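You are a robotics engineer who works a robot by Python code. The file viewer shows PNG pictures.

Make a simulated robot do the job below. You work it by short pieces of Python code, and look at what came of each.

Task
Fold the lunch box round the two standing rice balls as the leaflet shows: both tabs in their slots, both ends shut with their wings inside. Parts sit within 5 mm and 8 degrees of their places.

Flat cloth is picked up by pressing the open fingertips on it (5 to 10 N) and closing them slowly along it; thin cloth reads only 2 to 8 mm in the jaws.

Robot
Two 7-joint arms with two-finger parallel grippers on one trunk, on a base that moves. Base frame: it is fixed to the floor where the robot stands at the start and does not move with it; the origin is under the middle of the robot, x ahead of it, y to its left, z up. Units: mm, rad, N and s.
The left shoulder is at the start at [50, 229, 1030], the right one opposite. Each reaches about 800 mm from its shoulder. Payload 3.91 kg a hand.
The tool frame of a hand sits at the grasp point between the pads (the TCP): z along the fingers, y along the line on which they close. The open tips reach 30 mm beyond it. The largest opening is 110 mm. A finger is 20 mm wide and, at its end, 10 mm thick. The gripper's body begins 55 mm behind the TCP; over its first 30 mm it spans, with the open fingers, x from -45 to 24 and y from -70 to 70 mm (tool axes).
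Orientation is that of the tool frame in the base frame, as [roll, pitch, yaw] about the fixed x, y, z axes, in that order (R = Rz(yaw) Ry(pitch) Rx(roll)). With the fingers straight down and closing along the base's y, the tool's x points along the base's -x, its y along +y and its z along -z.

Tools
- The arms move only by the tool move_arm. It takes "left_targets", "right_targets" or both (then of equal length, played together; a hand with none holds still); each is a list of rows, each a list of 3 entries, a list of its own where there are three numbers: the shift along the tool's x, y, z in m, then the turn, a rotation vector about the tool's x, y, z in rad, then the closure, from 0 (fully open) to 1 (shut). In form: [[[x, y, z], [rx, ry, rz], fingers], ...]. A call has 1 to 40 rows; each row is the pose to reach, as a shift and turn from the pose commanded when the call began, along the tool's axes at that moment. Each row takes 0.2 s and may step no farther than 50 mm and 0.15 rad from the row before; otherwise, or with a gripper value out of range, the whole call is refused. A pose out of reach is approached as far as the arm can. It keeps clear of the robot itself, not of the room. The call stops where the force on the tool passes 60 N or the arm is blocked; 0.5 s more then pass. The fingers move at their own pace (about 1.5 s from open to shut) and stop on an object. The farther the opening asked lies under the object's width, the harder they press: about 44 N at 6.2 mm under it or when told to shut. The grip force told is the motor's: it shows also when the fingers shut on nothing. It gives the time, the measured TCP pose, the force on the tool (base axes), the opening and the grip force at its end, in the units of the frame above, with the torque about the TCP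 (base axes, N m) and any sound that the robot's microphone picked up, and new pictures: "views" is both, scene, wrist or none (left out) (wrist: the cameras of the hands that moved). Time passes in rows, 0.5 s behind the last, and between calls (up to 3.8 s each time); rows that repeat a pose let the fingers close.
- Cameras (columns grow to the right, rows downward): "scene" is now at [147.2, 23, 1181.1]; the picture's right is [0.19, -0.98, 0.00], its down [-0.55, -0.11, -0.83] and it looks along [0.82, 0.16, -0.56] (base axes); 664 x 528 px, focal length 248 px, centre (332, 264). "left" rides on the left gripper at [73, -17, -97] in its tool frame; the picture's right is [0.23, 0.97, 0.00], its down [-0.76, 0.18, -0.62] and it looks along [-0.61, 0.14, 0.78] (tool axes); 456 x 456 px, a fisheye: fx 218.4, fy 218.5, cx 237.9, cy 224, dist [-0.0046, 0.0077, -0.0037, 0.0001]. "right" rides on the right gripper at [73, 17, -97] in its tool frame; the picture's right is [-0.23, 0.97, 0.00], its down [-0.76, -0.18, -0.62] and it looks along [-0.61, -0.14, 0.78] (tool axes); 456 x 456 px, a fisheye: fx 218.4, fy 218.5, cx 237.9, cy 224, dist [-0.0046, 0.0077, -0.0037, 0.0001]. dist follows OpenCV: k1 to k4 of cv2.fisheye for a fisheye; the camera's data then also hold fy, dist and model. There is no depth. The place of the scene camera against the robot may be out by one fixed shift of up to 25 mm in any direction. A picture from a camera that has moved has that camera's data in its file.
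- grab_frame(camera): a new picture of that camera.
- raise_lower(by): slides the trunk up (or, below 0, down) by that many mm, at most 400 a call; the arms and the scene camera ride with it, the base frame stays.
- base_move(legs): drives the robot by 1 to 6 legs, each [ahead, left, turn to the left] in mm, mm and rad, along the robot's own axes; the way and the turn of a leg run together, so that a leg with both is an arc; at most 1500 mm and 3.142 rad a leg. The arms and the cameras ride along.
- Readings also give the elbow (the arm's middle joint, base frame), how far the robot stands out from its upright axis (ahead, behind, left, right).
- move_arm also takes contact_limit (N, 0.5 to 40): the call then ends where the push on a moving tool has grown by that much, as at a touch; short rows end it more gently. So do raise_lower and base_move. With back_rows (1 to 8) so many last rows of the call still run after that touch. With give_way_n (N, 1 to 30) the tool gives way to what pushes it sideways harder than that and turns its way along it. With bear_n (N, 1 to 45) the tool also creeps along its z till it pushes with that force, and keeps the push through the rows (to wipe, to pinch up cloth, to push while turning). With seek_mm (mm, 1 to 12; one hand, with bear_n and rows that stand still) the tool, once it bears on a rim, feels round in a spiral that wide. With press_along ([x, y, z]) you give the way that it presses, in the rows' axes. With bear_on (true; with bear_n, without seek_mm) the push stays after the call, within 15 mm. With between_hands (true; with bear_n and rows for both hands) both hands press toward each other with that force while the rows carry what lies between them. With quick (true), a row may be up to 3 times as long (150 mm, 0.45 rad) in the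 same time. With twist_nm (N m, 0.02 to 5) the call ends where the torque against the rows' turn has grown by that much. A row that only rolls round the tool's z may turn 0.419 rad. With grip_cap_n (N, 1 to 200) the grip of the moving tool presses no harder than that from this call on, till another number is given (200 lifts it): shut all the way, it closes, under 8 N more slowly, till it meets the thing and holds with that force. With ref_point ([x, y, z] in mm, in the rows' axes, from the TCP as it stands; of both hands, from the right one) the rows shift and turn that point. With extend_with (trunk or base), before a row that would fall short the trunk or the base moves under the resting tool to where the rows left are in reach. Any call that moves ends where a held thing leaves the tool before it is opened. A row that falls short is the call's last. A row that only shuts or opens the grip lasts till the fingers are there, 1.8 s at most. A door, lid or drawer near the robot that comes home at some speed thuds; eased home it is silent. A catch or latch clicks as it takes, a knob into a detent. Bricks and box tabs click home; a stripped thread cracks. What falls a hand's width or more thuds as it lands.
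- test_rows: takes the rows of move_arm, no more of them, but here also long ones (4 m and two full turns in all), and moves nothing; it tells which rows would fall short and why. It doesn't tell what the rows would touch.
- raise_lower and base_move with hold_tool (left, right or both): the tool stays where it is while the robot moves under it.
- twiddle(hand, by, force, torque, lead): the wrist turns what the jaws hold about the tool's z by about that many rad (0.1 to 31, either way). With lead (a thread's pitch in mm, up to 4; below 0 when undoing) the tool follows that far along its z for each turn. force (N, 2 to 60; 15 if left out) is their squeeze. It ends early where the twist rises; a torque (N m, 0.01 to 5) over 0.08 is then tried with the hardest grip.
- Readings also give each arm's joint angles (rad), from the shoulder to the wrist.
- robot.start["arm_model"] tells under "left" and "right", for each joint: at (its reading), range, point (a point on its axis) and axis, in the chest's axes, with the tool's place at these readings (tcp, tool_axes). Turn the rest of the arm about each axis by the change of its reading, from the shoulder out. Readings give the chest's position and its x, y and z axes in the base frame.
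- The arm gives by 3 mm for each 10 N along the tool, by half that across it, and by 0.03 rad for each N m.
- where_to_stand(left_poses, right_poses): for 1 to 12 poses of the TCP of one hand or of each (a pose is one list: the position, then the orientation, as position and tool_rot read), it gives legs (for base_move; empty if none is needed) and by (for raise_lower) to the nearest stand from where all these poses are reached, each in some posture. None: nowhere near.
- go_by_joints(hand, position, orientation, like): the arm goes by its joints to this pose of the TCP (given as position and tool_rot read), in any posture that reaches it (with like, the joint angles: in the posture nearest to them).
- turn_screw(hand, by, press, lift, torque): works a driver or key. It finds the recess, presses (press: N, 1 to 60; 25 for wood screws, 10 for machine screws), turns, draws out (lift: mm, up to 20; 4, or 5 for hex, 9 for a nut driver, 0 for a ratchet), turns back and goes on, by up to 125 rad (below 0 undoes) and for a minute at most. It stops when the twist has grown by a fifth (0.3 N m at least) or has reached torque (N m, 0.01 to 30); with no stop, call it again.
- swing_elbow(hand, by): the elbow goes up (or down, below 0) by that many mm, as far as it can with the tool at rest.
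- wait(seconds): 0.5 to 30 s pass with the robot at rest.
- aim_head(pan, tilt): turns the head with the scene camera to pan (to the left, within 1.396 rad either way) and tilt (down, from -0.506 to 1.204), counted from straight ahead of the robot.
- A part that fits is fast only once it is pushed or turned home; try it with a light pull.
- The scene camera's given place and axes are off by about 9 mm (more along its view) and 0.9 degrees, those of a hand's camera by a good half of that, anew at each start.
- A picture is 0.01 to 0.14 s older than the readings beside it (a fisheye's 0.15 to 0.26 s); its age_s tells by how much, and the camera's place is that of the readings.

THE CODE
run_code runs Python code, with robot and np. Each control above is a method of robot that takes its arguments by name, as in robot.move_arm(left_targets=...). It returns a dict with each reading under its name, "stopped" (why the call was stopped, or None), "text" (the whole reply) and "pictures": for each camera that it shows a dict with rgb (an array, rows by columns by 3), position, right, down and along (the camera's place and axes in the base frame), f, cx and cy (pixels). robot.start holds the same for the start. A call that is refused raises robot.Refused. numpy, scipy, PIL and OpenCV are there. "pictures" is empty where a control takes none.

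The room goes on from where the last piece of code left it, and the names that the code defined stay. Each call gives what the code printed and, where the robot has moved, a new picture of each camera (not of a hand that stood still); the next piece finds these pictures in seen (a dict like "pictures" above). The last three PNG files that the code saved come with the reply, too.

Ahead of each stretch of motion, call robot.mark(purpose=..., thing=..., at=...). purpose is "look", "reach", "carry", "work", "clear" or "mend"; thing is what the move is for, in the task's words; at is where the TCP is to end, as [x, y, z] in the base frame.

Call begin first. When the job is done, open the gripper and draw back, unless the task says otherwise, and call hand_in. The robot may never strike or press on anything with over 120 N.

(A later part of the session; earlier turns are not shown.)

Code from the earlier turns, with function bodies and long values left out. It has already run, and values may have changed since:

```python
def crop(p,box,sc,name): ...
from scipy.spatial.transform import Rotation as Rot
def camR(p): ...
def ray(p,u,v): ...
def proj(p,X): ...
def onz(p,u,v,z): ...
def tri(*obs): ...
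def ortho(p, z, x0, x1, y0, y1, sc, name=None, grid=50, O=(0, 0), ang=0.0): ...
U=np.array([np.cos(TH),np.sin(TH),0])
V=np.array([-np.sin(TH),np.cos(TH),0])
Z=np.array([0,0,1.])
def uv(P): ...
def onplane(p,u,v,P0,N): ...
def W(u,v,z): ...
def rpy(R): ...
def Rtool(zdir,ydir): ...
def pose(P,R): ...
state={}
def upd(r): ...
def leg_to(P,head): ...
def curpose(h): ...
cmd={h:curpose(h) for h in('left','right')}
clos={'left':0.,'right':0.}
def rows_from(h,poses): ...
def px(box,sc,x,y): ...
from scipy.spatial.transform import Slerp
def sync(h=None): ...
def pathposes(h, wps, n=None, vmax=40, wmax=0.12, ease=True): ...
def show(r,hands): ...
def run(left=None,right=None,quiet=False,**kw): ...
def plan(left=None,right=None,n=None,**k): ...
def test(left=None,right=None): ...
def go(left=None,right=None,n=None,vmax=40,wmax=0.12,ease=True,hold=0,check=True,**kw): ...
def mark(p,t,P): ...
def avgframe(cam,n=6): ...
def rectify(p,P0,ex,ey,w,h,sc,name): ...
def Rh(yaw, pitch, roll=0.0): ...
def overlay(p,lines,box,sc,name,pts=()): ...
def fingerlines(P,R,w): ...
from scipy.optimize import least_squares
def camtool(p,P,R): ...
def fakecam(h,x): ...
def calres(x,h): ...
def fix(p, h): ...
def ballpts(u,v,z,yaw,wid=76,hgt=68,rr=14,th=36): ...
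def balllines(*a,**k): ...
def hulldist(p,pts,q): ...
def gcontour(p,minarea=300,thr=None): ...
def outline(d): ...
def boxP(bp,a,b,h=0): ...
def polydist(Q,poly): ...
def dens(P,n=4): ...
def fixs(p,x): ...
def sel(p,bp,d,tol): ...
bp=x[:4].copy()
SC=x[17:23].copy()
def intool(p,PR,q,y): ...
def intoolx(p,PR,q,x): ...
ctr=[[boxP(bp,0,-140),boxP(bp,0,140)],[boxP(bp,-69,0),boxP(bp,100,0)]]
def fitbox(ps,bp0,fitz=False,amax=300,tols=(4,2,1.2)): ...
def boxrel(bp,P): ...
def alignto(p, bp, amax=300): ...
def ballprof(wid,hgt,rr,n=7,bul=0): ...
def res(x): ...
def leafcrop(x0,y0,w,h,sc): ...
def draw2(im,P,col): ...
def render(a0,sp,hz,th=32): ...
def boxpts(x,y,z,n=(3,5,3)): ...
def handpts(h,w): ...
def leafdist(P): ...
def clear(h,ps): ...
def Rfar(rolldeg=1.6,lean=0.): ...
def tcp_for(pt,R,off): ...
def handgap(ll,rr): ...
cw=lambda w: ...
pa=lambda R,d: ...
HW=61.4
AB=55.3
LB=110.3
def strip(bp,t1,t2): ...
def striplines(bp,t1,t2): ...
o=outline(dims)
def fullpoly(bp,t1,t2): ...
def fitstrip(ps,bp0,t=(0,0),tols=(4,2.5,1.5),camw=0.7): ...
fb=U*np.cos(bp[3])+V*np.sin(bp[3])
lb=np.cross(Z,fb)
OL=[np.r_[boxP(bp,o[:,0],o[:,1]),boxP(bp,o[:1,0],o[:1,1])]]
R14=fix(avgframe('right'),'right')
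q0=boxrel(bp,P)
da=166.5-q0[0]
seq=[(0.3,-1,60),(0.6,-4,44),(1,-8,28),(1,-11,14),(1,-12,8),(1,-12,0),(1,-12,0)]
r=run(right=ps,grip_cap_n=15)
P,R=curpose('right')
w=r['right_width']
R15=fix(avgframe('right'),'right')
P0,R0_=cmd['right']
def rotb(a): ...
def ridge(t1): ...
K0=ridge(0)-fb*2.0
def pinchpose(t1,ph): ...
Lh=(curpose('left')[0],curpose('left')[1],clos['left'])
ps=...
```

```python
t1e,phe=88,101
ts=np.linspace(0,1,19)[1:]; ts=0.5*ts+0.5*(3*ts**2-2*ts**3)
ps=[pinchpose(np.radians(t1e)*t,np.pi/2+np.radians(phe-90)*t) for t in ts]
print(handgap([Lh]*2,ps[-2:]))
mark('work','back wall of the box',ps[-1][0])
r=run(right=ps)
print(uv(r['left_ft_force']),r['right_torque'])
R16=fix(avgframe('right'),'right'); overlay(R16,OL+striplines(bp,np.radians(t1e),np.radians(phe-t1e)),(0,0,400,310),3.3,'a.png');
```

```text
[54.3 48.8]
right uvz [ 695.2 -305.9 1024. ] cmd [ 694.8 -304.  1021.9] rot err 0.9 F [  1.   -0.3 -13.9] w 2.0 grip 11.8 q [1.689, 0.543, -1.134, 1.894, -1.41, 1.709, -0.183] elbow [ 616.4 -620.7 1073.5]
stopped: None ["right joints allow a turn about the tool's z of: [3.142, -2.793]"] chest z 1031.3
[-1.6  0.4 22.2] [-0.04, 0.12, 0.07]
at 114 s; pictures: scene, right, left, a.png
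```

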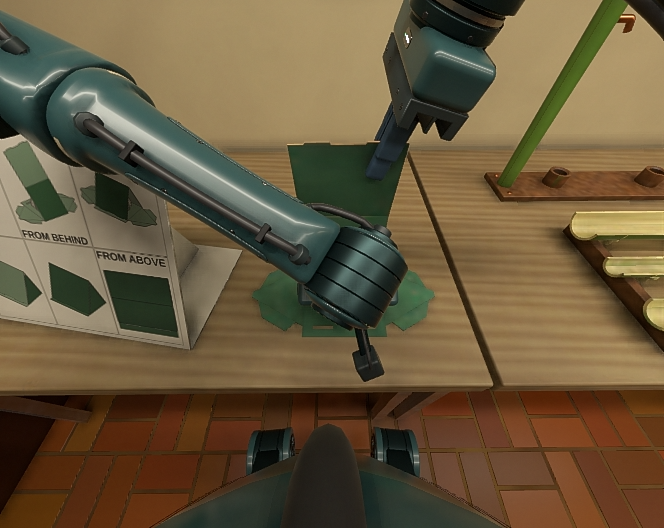

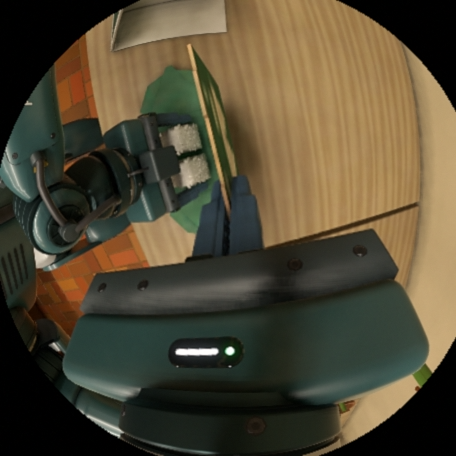

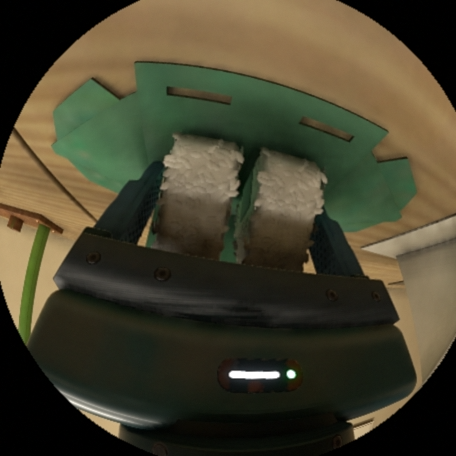

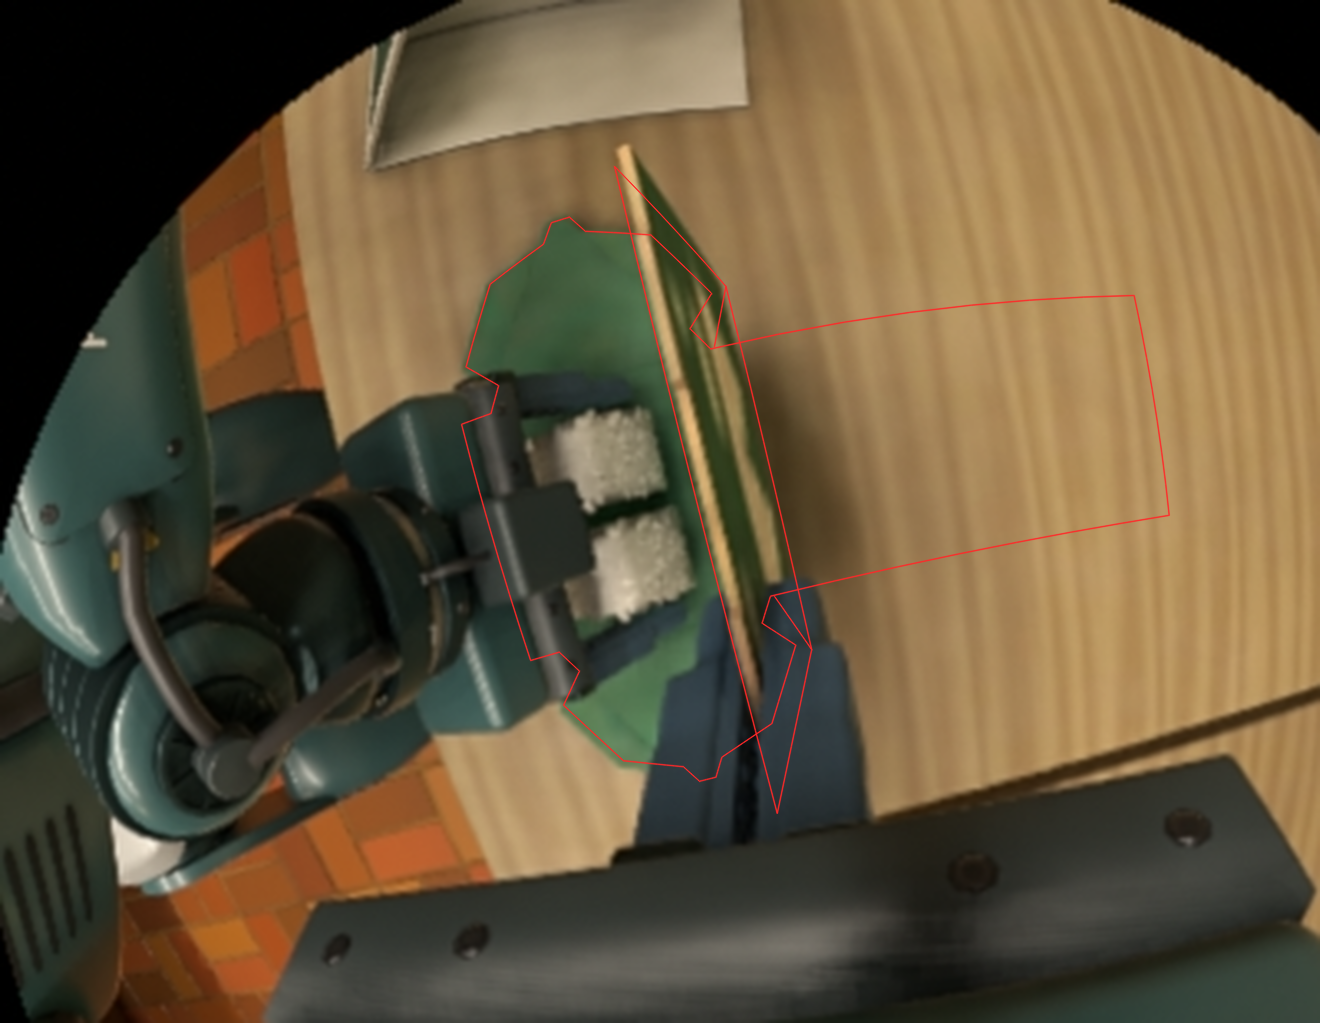

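```python
sync('right'); P,R=cmd['right']
mark('clear','back wall of the box',P+fb*15)
r=run(right=[(P-Z*2,R,cw(25)),(P-Z*3+fb*5,R,cw(45)),(P-Z*4+fb*12,R,cw(65)),(P-Z*5+fb*20,R,cw(80)),(P-Z*5+fb*24,R,cw(80))])
R17=fix(avgframe('right'),'right'); S11=fixs(avgframe('scene'),SC)
overlay(R17,OL,(0,0,400,310),3.3,'a.png');
```

```text
right uvz [ 720.7 -304.8 1016.7] cmd [ 719.2 -305.8 1019. ] rot err 0.4 F [-0.6 -0.8  0.7] w 80.6 grip 0.2 q [1.672, 0.531, -1.15, 1.82, -1.449, 1.695, -0.258] elbow [ 619.  -620.1 1069.9]
stopped: None ["right joints allow a turn about the tool's z of: [3.316, -2.618]"] chest z 1031.3
at 116 s; pictures: scene, right, left, a.png
```

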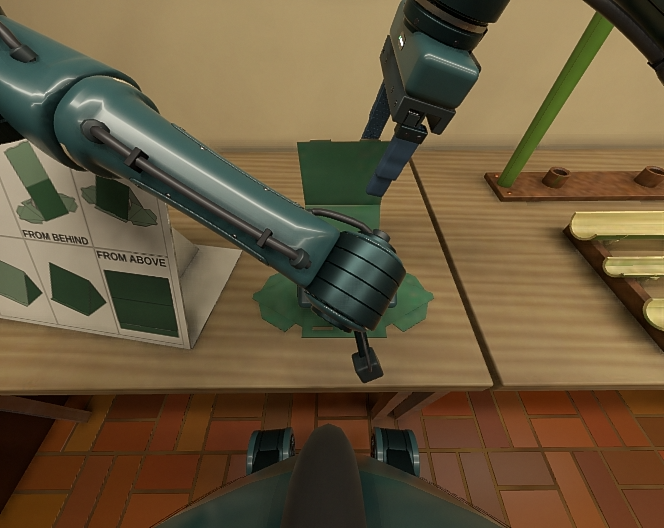

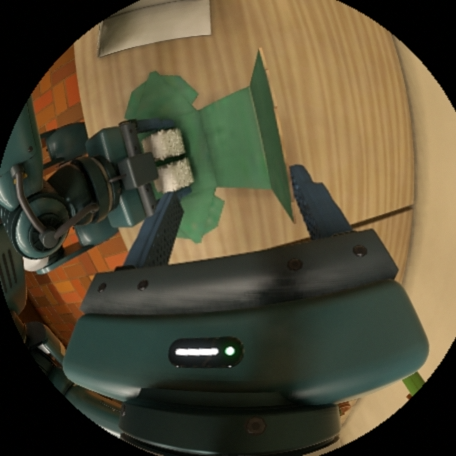

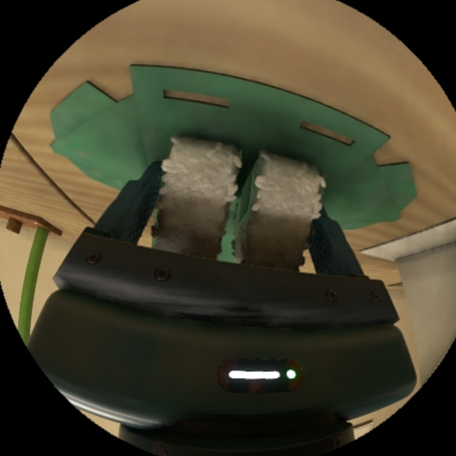

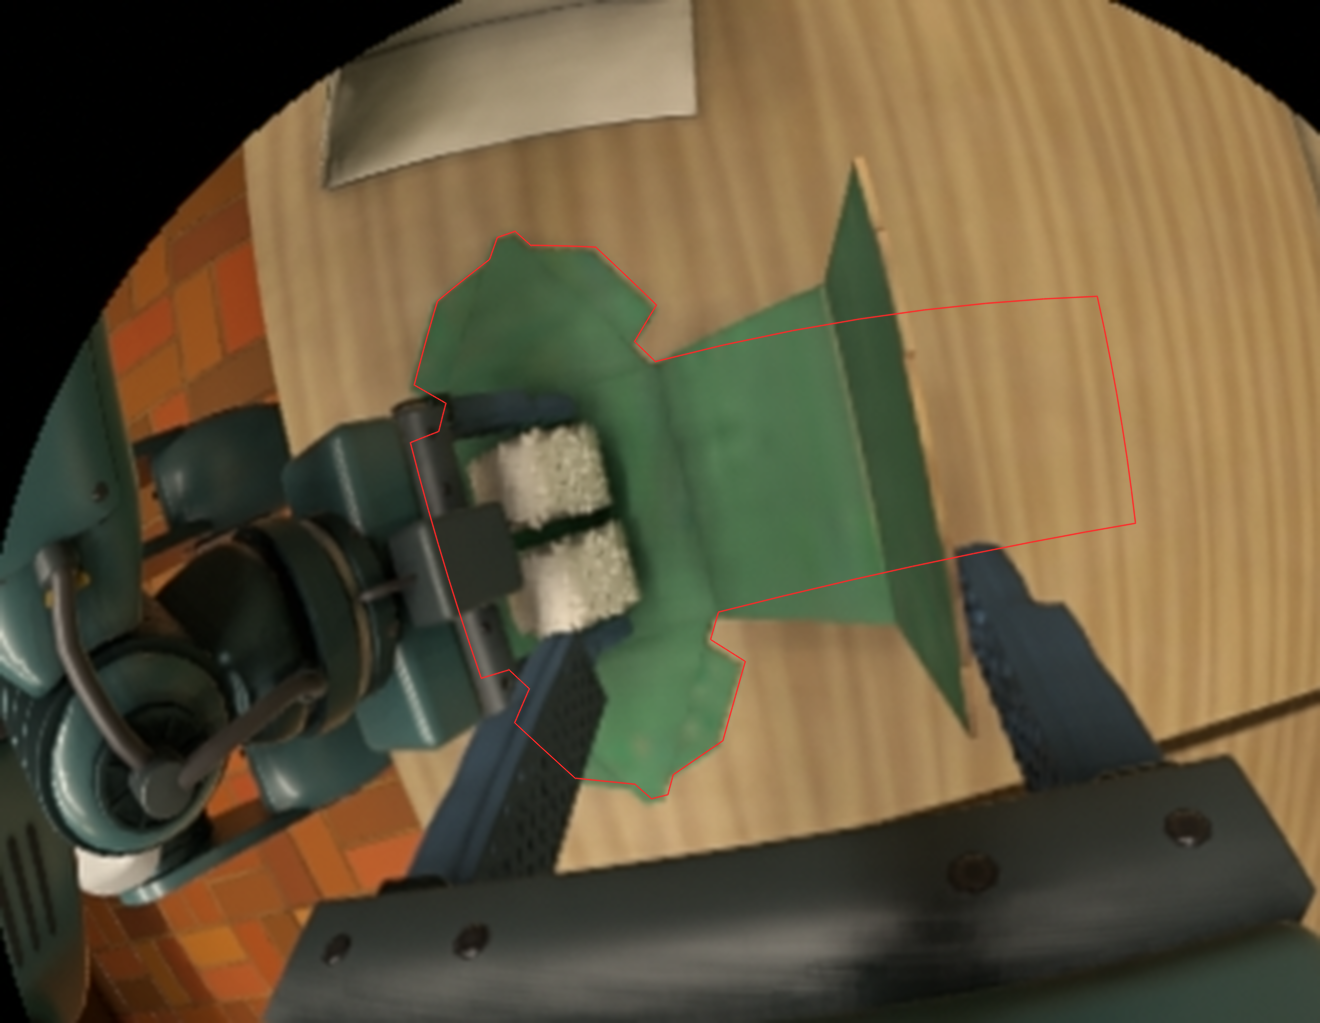

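```python
def angles_from(p,ridge_pts,edge_pts,bp):
    def res(t):
        A,Bq,Cq=strip(bp,*t); r=[]
        for q,sg in ridge_pts: r+=list(proj(p,boxP(bp,Bq[0],sg*HW,Bq[1]))[0]-q)
        for q,sg in edge_pts: r+=list(proj(p,boxP(bp,Cq[0],sg*HW,Cq[1]))[0]-q)
        return r
    f=least_squares(res,[1,0.8]); return np.degrees(f.x),np.round(f.fun,1)
p0=lambda x,y,sc=3.3:px((0,0),sc,x,y)
print(angles_from(R17,[(p0(823,285),1),(p0(897,625),-1)],[(p0(857,158),1),(p0(970,735),-1)],bp))
print(angles_from(S11,[((304,205),1),((381,205),-1)],[((297,142),1)],bp))
```

```text
(array([55.3, 40.6]), array([ 0.3, -2.2,  0.3, -2.3, -1.5, -3. ,  0.9, -1.1]))
(array([56.5, 40.8]), array([-0.2,  0.4, -2.2, -0.1, -1.8, -0.2]))
at 116 s; pictures: none, as the robot has not moved
```

```python
def Rside(th,beta=np.radians(30)):
    es=fb*np.cos(th)+Z*np.sin(th); nin=-fb*np.sin(th)+Z*np.cos(th)
    return Rtool(np.cos(beta)*lb-np.sin(beta)*es,-nin)
def sidepose(th,s_=32,b=-48,off=0.,beta=np.radians(30)):
    R=Rside(th,beta); es=fb*np.cos(th)+Z*np.sin(th); nin=-fb*np.sin(th)+Z*np.cos(th)
    tip=boxP(bp,AB,b,-1)+es*(LB-s_)+nin*off
    return tip-R[:,2]*30,R
sync()
sh=U*90   # pretend the base stands 90 mm farther back
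Pm=boxP(bp,175,-150,175); Rm=Rot.from_matrix(np.array([cmd['right'][1],Rside(np.radians(55))])); Rm=Slerp([0,1],Rm)(0.55).as_matrix()
P,R=cmd['right']
wr=[(P-lb*50+fb*15-Z*3,R,cw(60)),(Pm,Rm,cw(50))]
rest=[(sidepose(np.radians(52),b=-90)[0]+sh,Rside(np.radians(52)),.5)]+[(sidepose(np.radians(t))[0]+sh,Rside(np.radians(t)),1) for t in(52,70,90,105,122)]
print(test(right=wr+rest))
for P_,R_,c in wr+rest: print((P_+handpts('right',50)@R_.T)[:,2].min()-799,end=' ')
P,R=cmd['left']
wl=[(P+Z*45-fb*15,R,cw(95)),(P+Z*95-fb*20+lb*30,Rh(bp[3],np.radians(25)),cw(60))]
Rp=Rh(bp[3],np.radians(12))
rl=[(tcp_for(boxP(bp,-80,100,175),Rp,(0,0,30))+sh,Rp,1),(tcp_for(boxP(bp,-75,20,150),Rp,(0,0,30))+sh,Rp,1),(tcp_for(boxP(bp,-78,20,95),Rp,(0,0,30))+sh,Rp,1),(tcp_for(boxP(bp,-48,20,25),Rp,(0,0,30))+sh,Rp,1)]
print(test(left=wl+rl))
```

```text
every row is in reach
177.8690477968048 139.31773167366043 22.385715864352505 22.385715864352505 53.95256289741906 70.63974596215553 59.20816258246782 33.300457748759754 every row is in reach
at 116 s; pictures: scene
```

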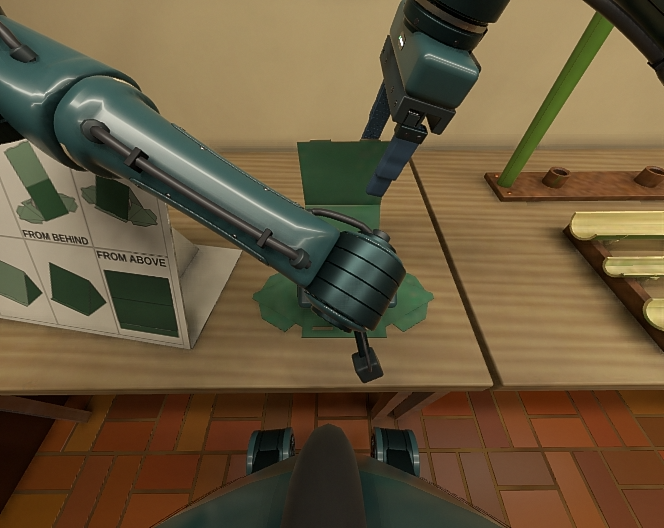

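```python
P,R=cmd['left']
wl=[(P+Z*68-fb*10,R,cw(95)),(P+Z*115-fb*5+lb*55,Rh(bp[3],np.radians(22)),cw(50))]
rr=pathposes('right',wr,vmax=30); ll=pathposes('left',wl,vmax=32)
ll=[(P,R,cw(95))]*4+ll; nn=max(len(ll),len(rr)); ll+=[ll[-1]]*(nn-len(ll)); rr+=[rr[-1]]*(nn-len(rr))
print(nn,test(ll,rr),handgap(ll,rr).min(),clear('left',ll).min())
mark('reach','back wall of the box',sidepose(np.radians(52))[0])
r=run(ll,rr)
if not r['stopped']:
    r=upd(robot.base_move(legs=[[-90.,0.,0.]])); sync(); show(r,['left','right'])
    print(uv(np.r_[state['robot x, y, heading'][:2],0]),state['robot x, y, heading'])
    S12=fixs(avgframe('scene'),SC); R18=fix(avgframe('right'),'right'); L20=fix(avgframe('left'),'left')
    overlay(S12,OL,(250,120,450,310),6,'a.png'); overlay(R18,OL,(0,0,456,310),3,'b.png')
```

```text
10 every row is in reach 62.2501620971717 72.42276867889198
left uvz [ 641.9 -211.8  940.2] cmd [ 640.2 -213.3  947.4] rot err 0.8 F [-0.3 -1.4  0.3] w 79.3 grip 0.1 q [2.014, 0.414, -1.658, 2.199, 1.588, -1.477, 1.777] elbow [ 600.2   89.3 1156.7]
right uvz [ 829.5 -414.   977.8] cmd [ 830.4 -415.   976. ] rot err 0.5 F [-0.6 -0.1 -0.1] w 50.7 grip 0.1 q [1.443, 0.637, -1.026, 1.187, -1.145, 1.71, -0.735] elbow [ 602.3 -649.5 1010.3]
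stopped: None ["left joints allow a turn about the tool's z of: [4.712, -1.222]", "right joints allow a turn about the tool's z of: [3.84, -2.269]"] chest z 1031.9
left uvz [ 550.5 -213.   939. ] cmd [ 550.5 -213.   939. ] rot err 0.0 F [-0.7 -0.  -0.3] w 55.6 grip 0.1 q [2.014, 0.408, -1.658, 2.197, 1.59, -1.48, 1.784] elbow [ 510.6   85.6 1157.3]
right uvz [ 740.  -415.3  977.2] cmd [ 740.  -415.3  977.2] rot err 0.0 F [-0.5  0.1 -0.3] w 50.7 grip 0.0 q [1.443, 0.637, -1.026, 1.187, -1.145, 1.71, -0.735] elbow [ 513.2 -649.9 1008. ]
stopped: None [] chest z 1031.8
[ 200.3 -254.6    0. ] [282.0, -159.3, 0.402]
at 120 s; pictures: scene, right, left, a.png, b.png
```

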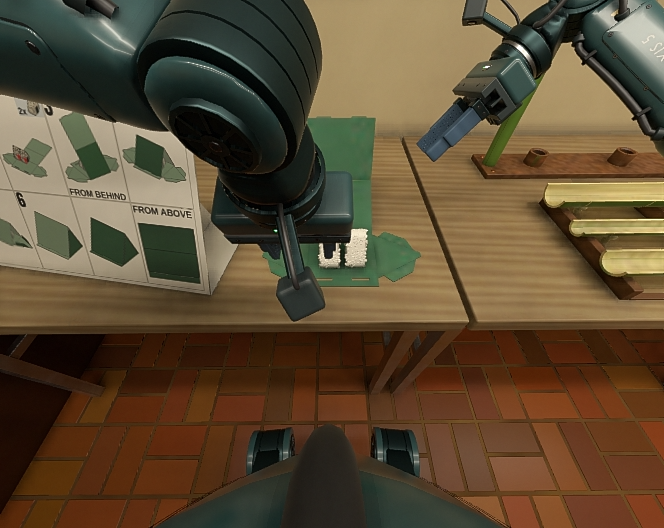

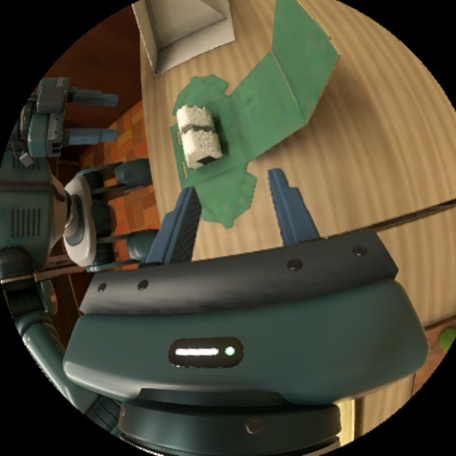

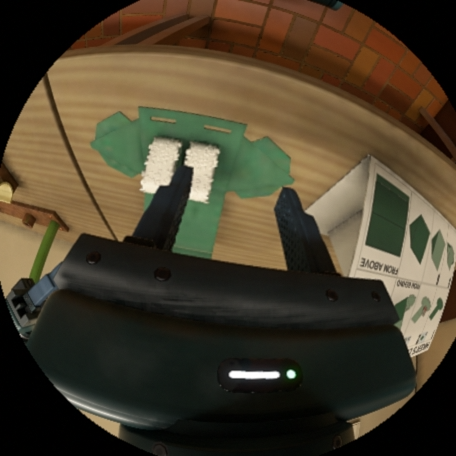

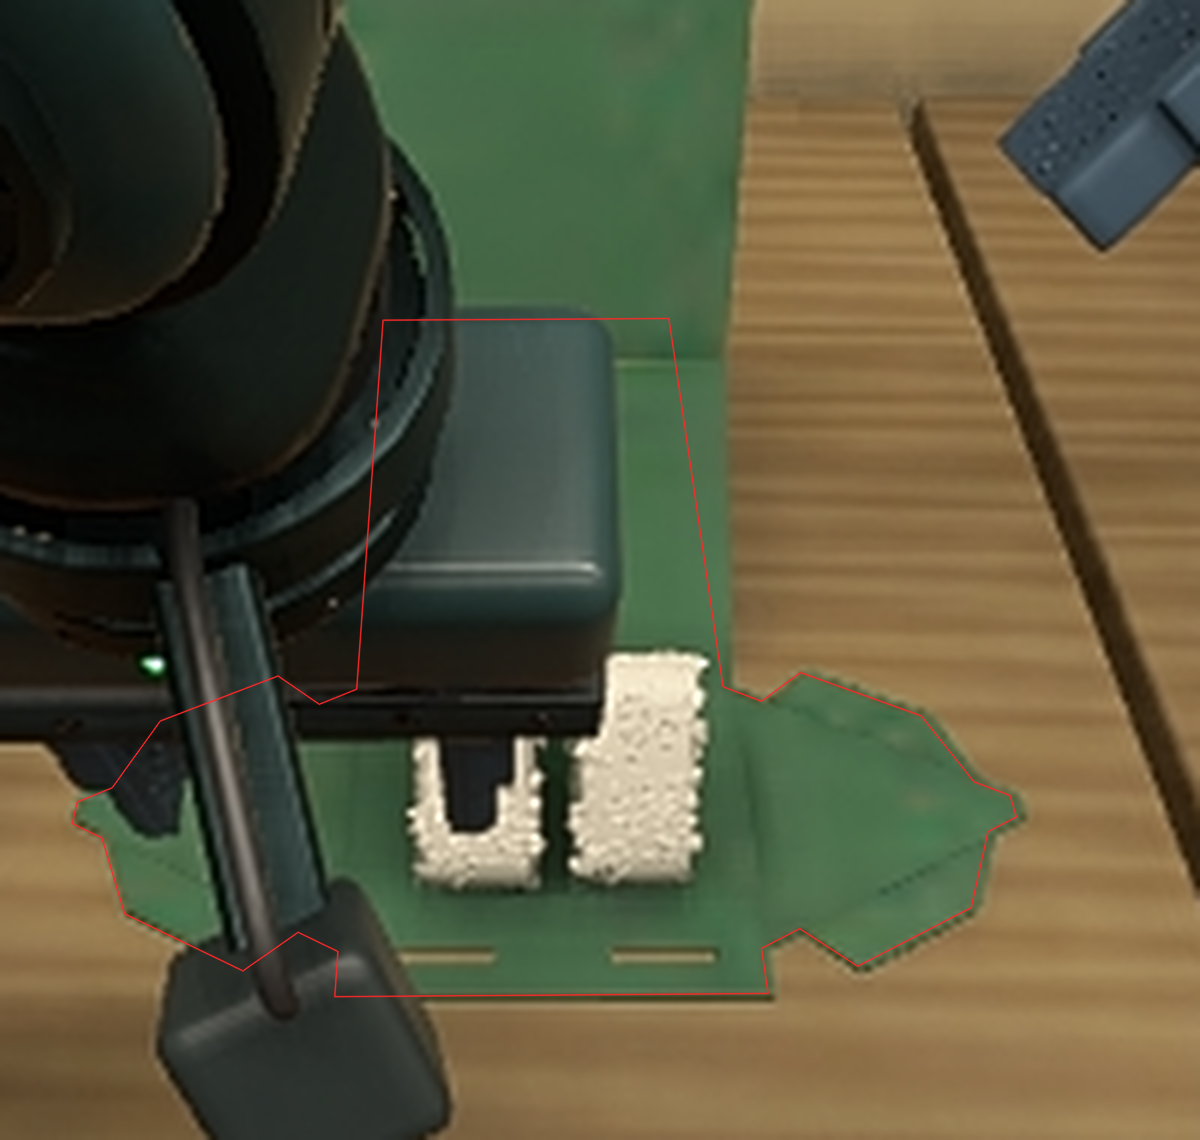

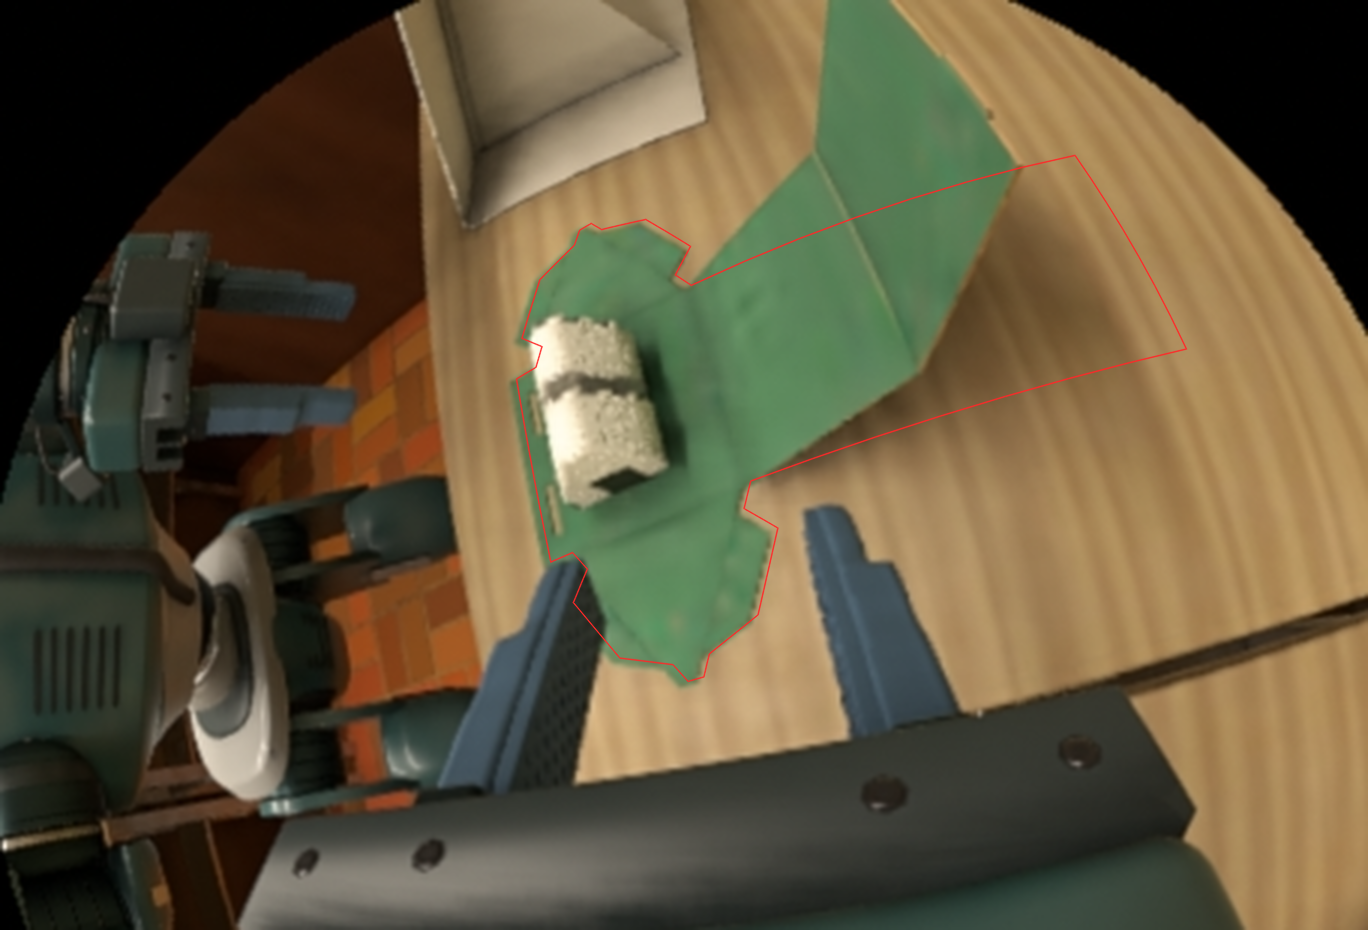

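```python
t,_=angles_from(R18,[(p0(815,152,3),1),(p0(921,371,3),-1)],[(p0(1020,167,3),-1)],bp); print(t,_)
x,nq=fitstrip([R18,L20,S12],bp,np.radians(t)); print(x[:2],np.degrees(x[2:5]),nq,x[5:].reshape(-1,6)[:,:3])
bq=np.array([x[0],x[1],801,x[2]])
overlay(R18,[list(fullpoly(bq,x[3],x[4]))],(140,0,360,240),4.5,'a.png');
```

```text
[32.3 38.8] [ 2.9 -1.6  2.2 -1.7 -0.  -3.6]
[ 653.5 -268. ] [ 0.  33.3 36.1] [570, 475, 476] [[ 1.7 -0.  -1.5]
 [ 0.2  0.1 -0.5]
 [ 0.1  0.1 -0. ]]
at 120 s; pictures: a.png
```

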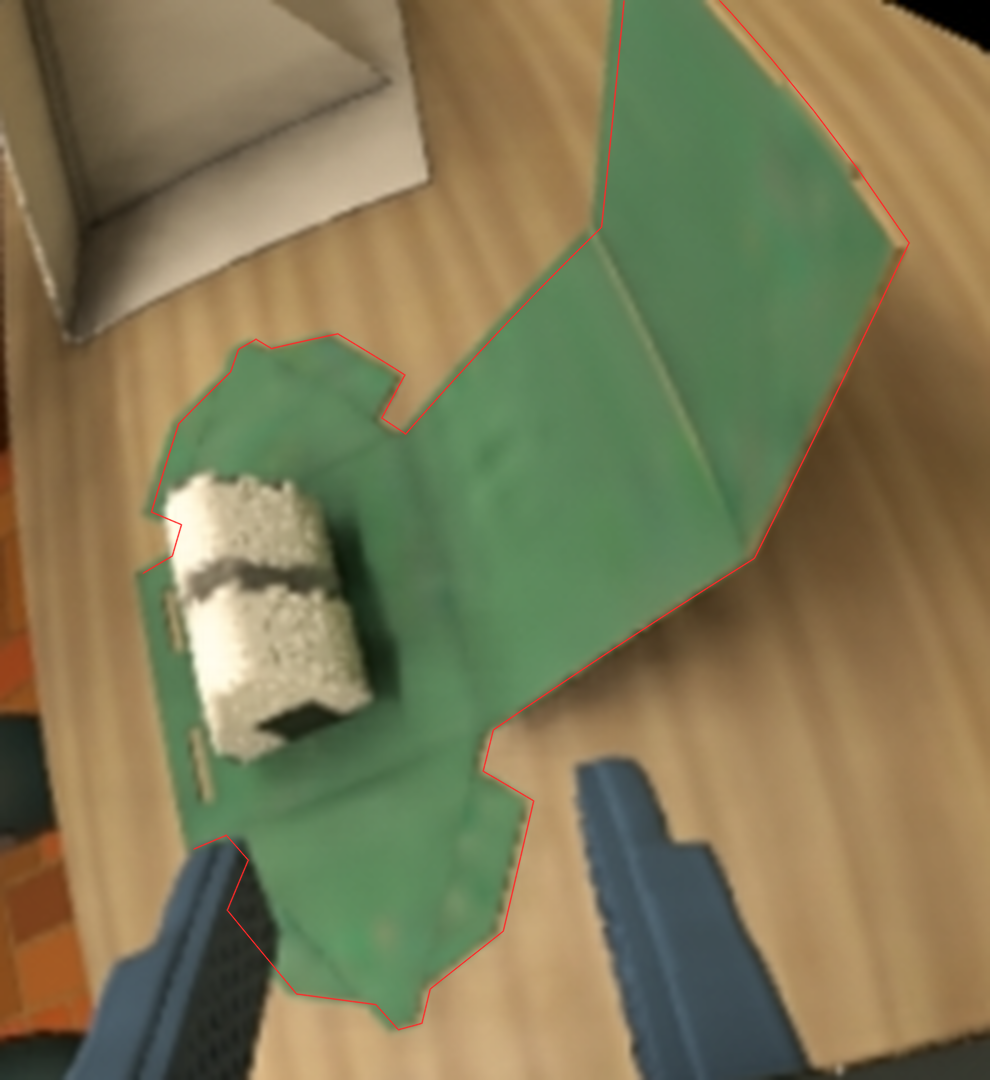

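```python
def setbp(x):
    global fb,lb,OL,ctr
    bp[:]=x; fb=U*np.cos(bp[3])+V*np.sin(bp[3]); lb=np.cross(Z,fb)
    OL=[np.r_[boxP(bp,o[:,0],o[:,1]),boxP(bp,o[:1,0],o[:1,1])]]
    ctr=[[boxP(bp,0,-140),boxP(bp,0,140)],[boxP(bp,-69,0),boxP(bp,100,0)]]
setbp(bq); sync()
BETA=np.radians(38); th=np.radians(44)
Pa,Ra=sidepose(th,35,-105,beta=BETA); Pb,Rb_=sidepose(th,35,-48,beta=BETA)
es=fb*np.cos(th)+Z*np.sin(th)
Rp=Rh(bp[3],np.radians(12))
Lw=tcp_for(boxP(bp,-85,105,170),Rp,(0,0,30))
wr=[(Pa+es*15+Z*8,Ra,cw(58)),(Pb-lb*22+es*4,Ra,cw(58))]; wl=[(Lw,Rp,1)]
ll,rr=plan(wl,wr,vmax=28); print(len(rr),test(ll,rr),handgap(ll,rr).min(),clear('left',ll).min(),min((P_+handpts('right',58)@R_.T)[:,2].min()-799 for P_,R_,c in rr))
mark('reach','back wall of the box',Pb)
r=run(ll,rr,grip_cap_n=200)
R19=fix(avgframe('right'),'right')
overlay(R19,[list(fullpoly(bp,x[3],x[4]))]+fingerlines(*curpose('right'),r['right_width']),(60,0,400,300),3.8,'a.png');
```

```text
8 right hand would fall short: row 5, 6, 7, 8 (row 5: joint 6 at its end (1 is at the shoulder); short by 4.0 mm and 0.017 rad; the last pose is in reach with the trunk moved by -50.0 mm; with extend_with the robot looks for a place from which the rows are in reach) 184.7262138169225 104.60923972255702 17.452024545834206
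left uvz [ 557.3 -181.1  979.6] cmd [ 557.3 -181.1  979.6] rot err 0.0 F [-0.   0.2  0.2] w 17.6 grip 0.0 q [2.042, 0.539, -1.578, 2.129, 1.775, -1.555, 1.58] elbow [ 492.1  120.3 1161.8]
right uvz [ 780.2 -405.1  897.5] cmd [ 780.2 -405.1  897.5] rot err 0.0 F [-0.1 -0.7  0.1] w 56.5 grip 0.0 q [1.473, 0.168, -0.979, 0.106, -1.19, 2.023, -1.063] elbow [ 561.4 -514.9 1014.2]
stopped: None ['right hand out of reach, approached as far as the arm can: row 5 (row 5: joint 6 at its end (1 is at the shoulder); short by 4.0 mm and 0.017 rad)', "left joints allow a turn about the tool's z of: [4.538, -1.396]", "right joints allow a turn about the tool's z of: [4.014, -1.92]"] chest z 1032.2
at 122 s; pictures: scene, right, left, a.png
```

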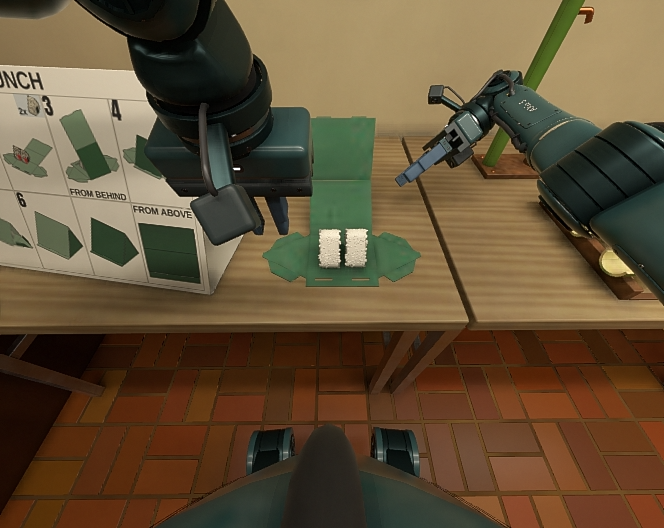

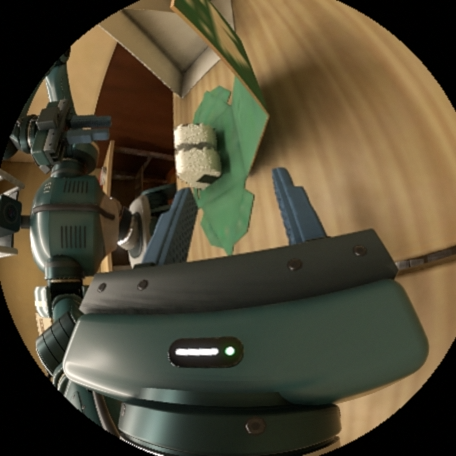

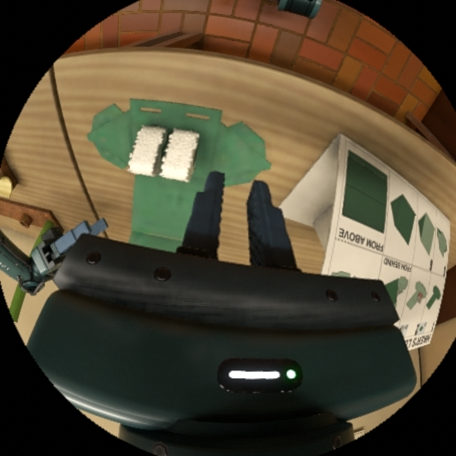

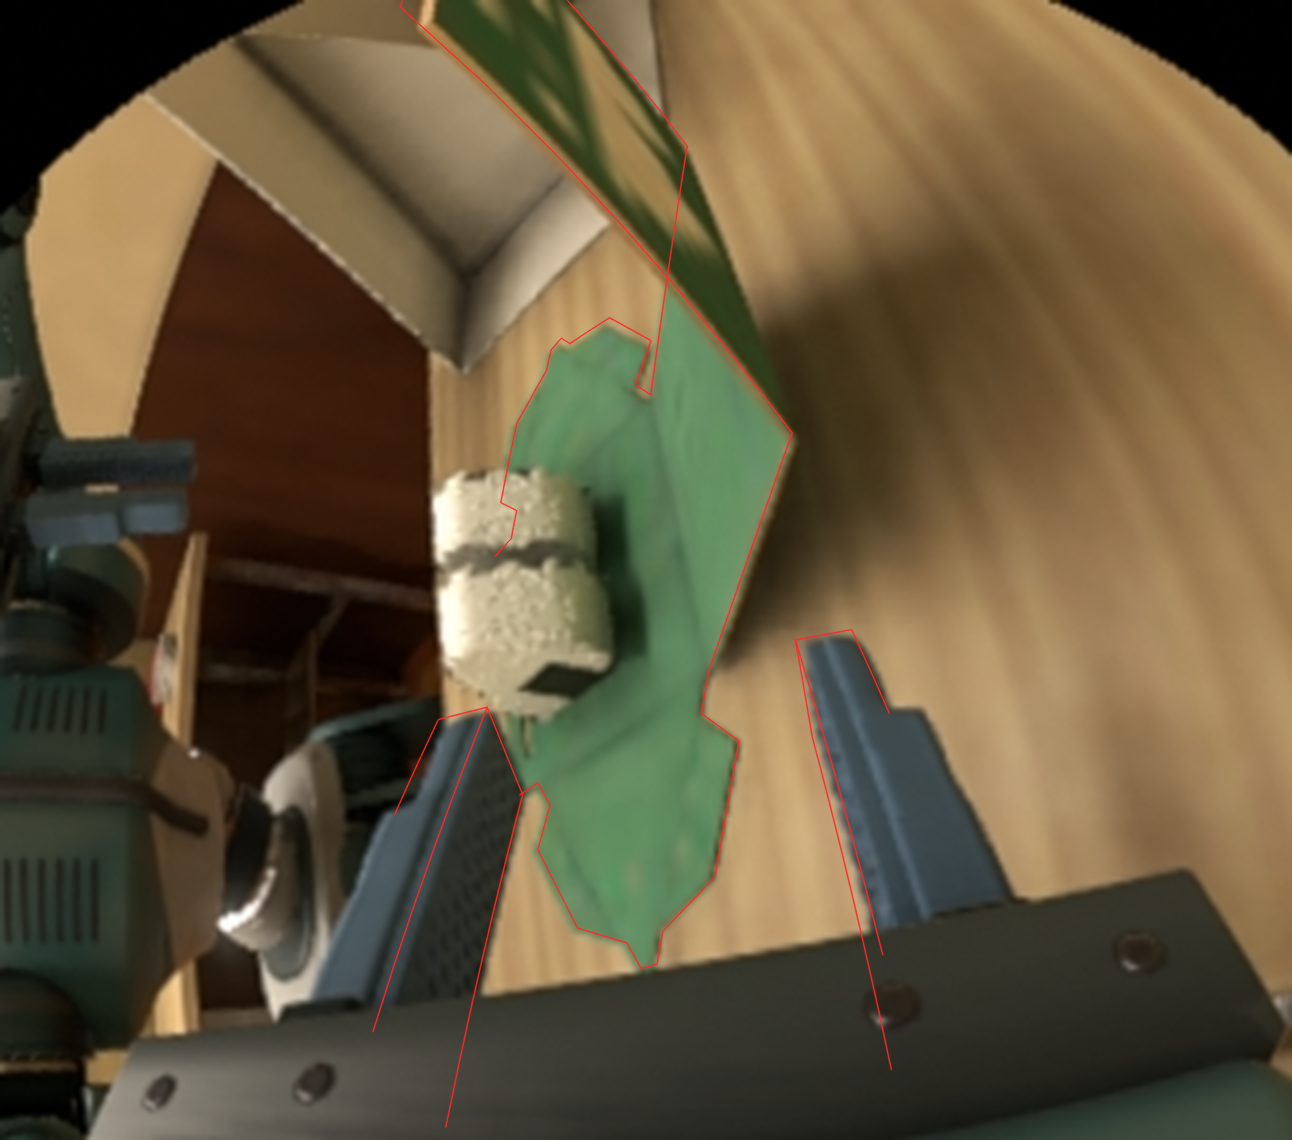

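```python
sync()
for thd,bd in[(50,30),(52,25),(55,20),(55,30),(58,25),(60,15)]:
    th=np.radians(thd);be=np.radians(bd); Pb,Rb_=sidepose(th,33,-48,beta=be)
    ps=[(Pb-lb*45,Rb_,0.2),(Pb,Rb_,0.2)]+[(*sidepose(np.radians(t),33,-48,beta=be),1) for t in(70,90,105,122)]
    print(thd,bd,[round((P_+handpts('right',80)@R_.T)[:,2].min()-799) for P_,R_,c in ps],test(right=ps)[:200])
```

```text
50 30 [18, 18, 48, 70, 54, 32] every row is in reach
52 25 [15, 15, 45, 69, 53, 25] every row is in reach
55 20 [13, 13, 37, 65, 45, 18] every row is in reach
55 30 [27, 27, 48, 70, 54, 32] every row is in reach
58 25 [25, 25, 45, 69, 53, 25] every row is in reach
60 15 [14, 14, 30, 57, 37, 11] every row is in reach
at 122 s; pictures: scene
```

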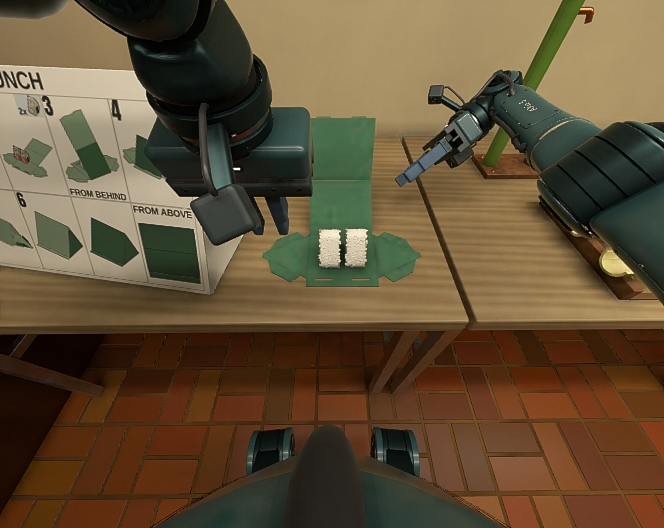

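```python
BETA=np.radians(30); th=np.radians(50); Pb,Rb_=sidepose(th,33,-48,beta=BETA)
mark('reach','back wall of the box',Pb)
r=go(right=[(Pb-lb*42+Z*4,Rb_,cw(78)),(Pb,Rb_,cw(76))],vmax=18)
R20=fix(avgframe('right'),'right')
overlay(R20,[list(fullpoly(bp,x[3],x[4]))]+fingerlines(*curpose('right'),r['right_width']),(60,0,400,300),3.8,'a.png');
```

```text
right uvz [ 768.4 -344.4  868.3] cmd [ 768.1 -342.   870.7] rot err 0.4 F [-0.8 -0.4 -0.7] w 76.2 grip 0.1 q [1.199, 0.333, -0.892, 0.709, -1.033, 1.695, -0.789] elbow [ 536.  -563.3  934.7]
stopped: None ["right joints allow a turn about the tool's z of: [3.84, -2.269]"] chest z 1032.1
at 123 s; pictures: scene, right, a.png
```

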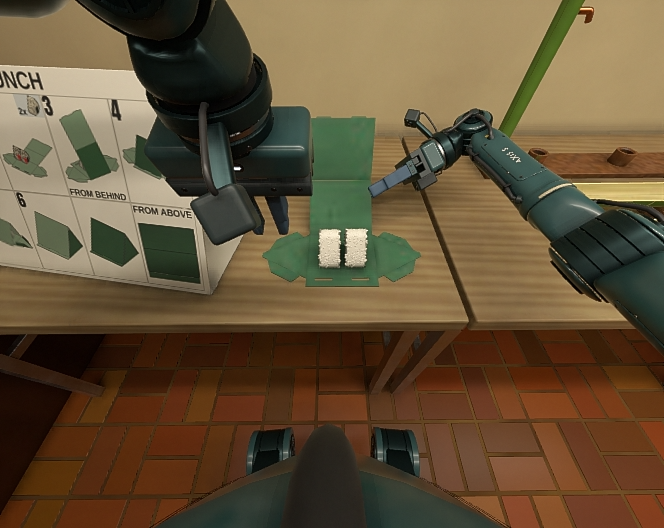

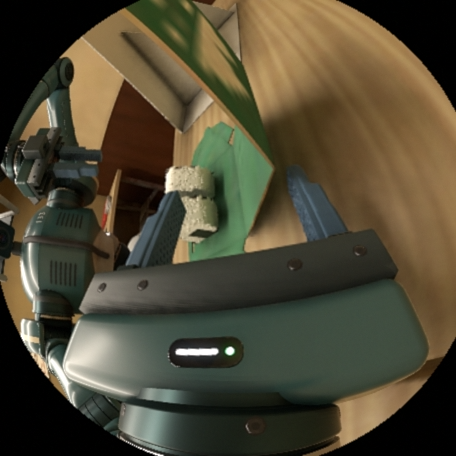

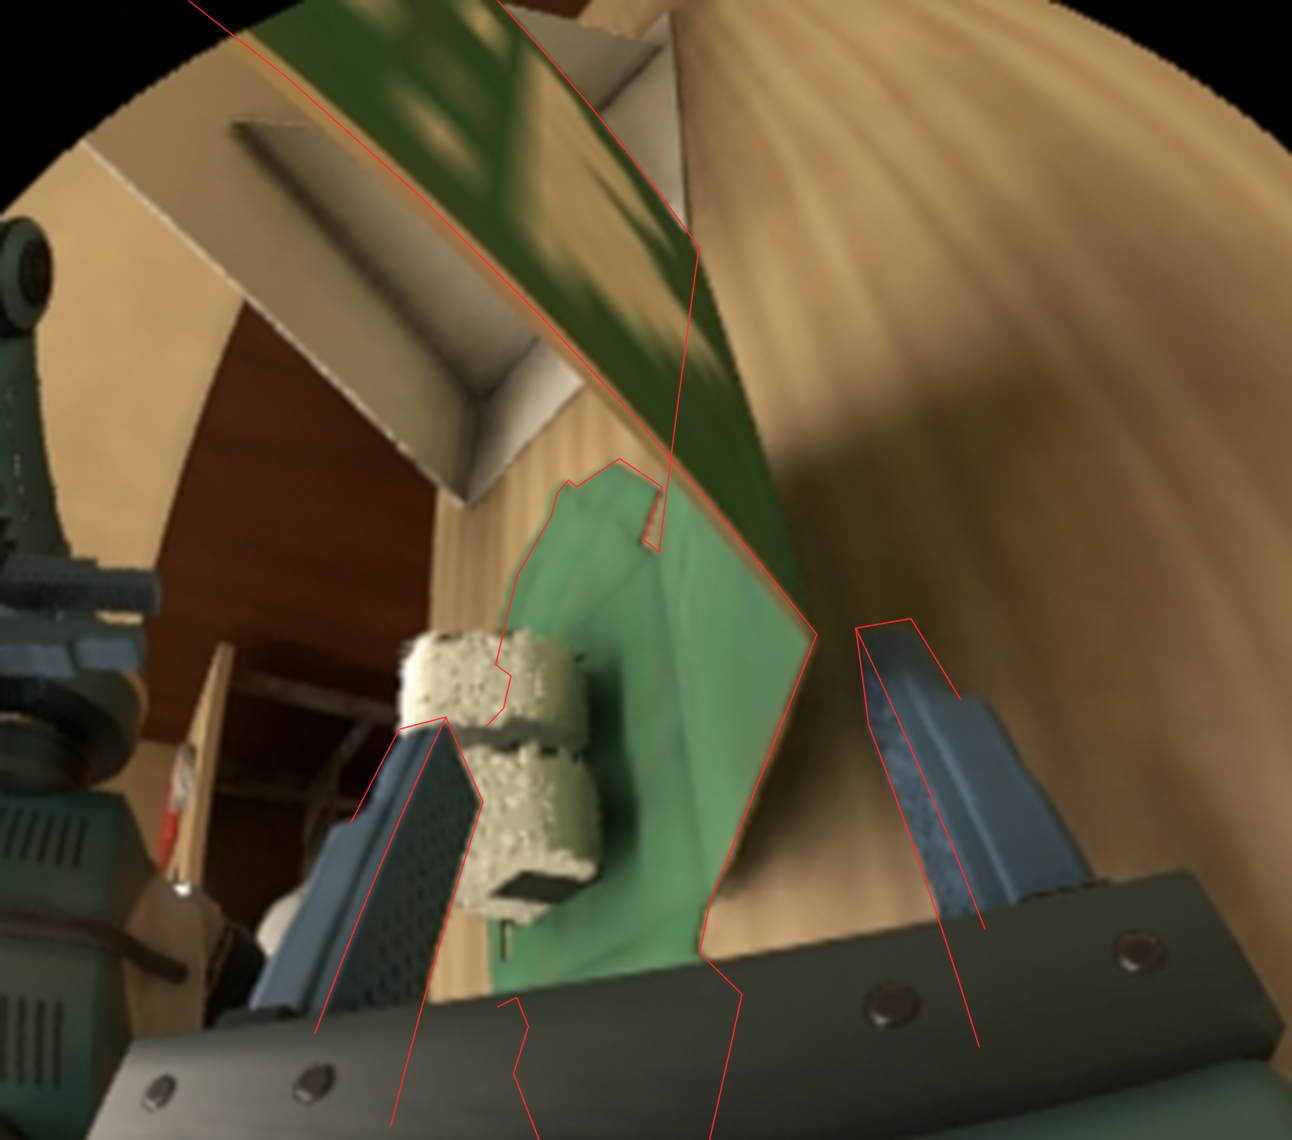

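```python
sync('right')
mark('reach','back wall of the box',Pb)
r=run(right=[(Pb+lb*1,Rb_,cw(w)) for w in(62,48,34,20,8,0,0)],grip_cap_n=22)
print(r['right_torque'])
R21=fix(avgframe('right'),'right'); L21=fix(avgframe('left'),'left'); S13=fixs(avgframe('scene'),SC)
x,nq=fitstrip([R21,L21,S13],bp,np.radians([50,37])); print(x[:2],np.degrees(x[2:5]),nq,x[5:].reshape(-1,6)[:,:3])
bq=np.array([x[0],x[1],801,x[2]])
overlay(R21,[list(fullpoly(bq,x[3],x[4]))],(60,0,400,300),3.8,'a.png');overlay(L21,[list(fullpoly(bq,x[3],x[4]))],(70,80,300,260),5,'b.png');
P,R=curpose('right'); print('crease in tool',R.T@(boxP(bq,AB,-HW,-1)-P),R.T@(boxP(bq,AB,HW,-1)-P))
```

```text
right uvz [ 770.1 -341.1  872.7] cmd [ 768.1 -341.   870.7] rot err 0.7 F [ 0.9 -0.2  2.4] w 0.9 grip 44.2 q [1.211, 0.318, -0.895, 0.684, -1.031, 1.709, -0.791] elbow [ 539.  -559.   937.1]
stopped: None ["right joints allow a turn about the tool's z of: [3.84, -2.269]"] chest z 1032.1
[-0.1, 0.08, 0.03]
[ 653.9 -267.5] [-0.5 49.8 37.3] [297, 481, 540] [[ 0.1 -0.1 -0. ]
 [ 0.1 -0.1 -1.4]
 [ 0.1  0.   0.5]]
crease in tool [-76.1   0.2  58.4] [-13.4   1.8 163.9]
at 127 s; pictures: scene, right, a.png, b.png
```

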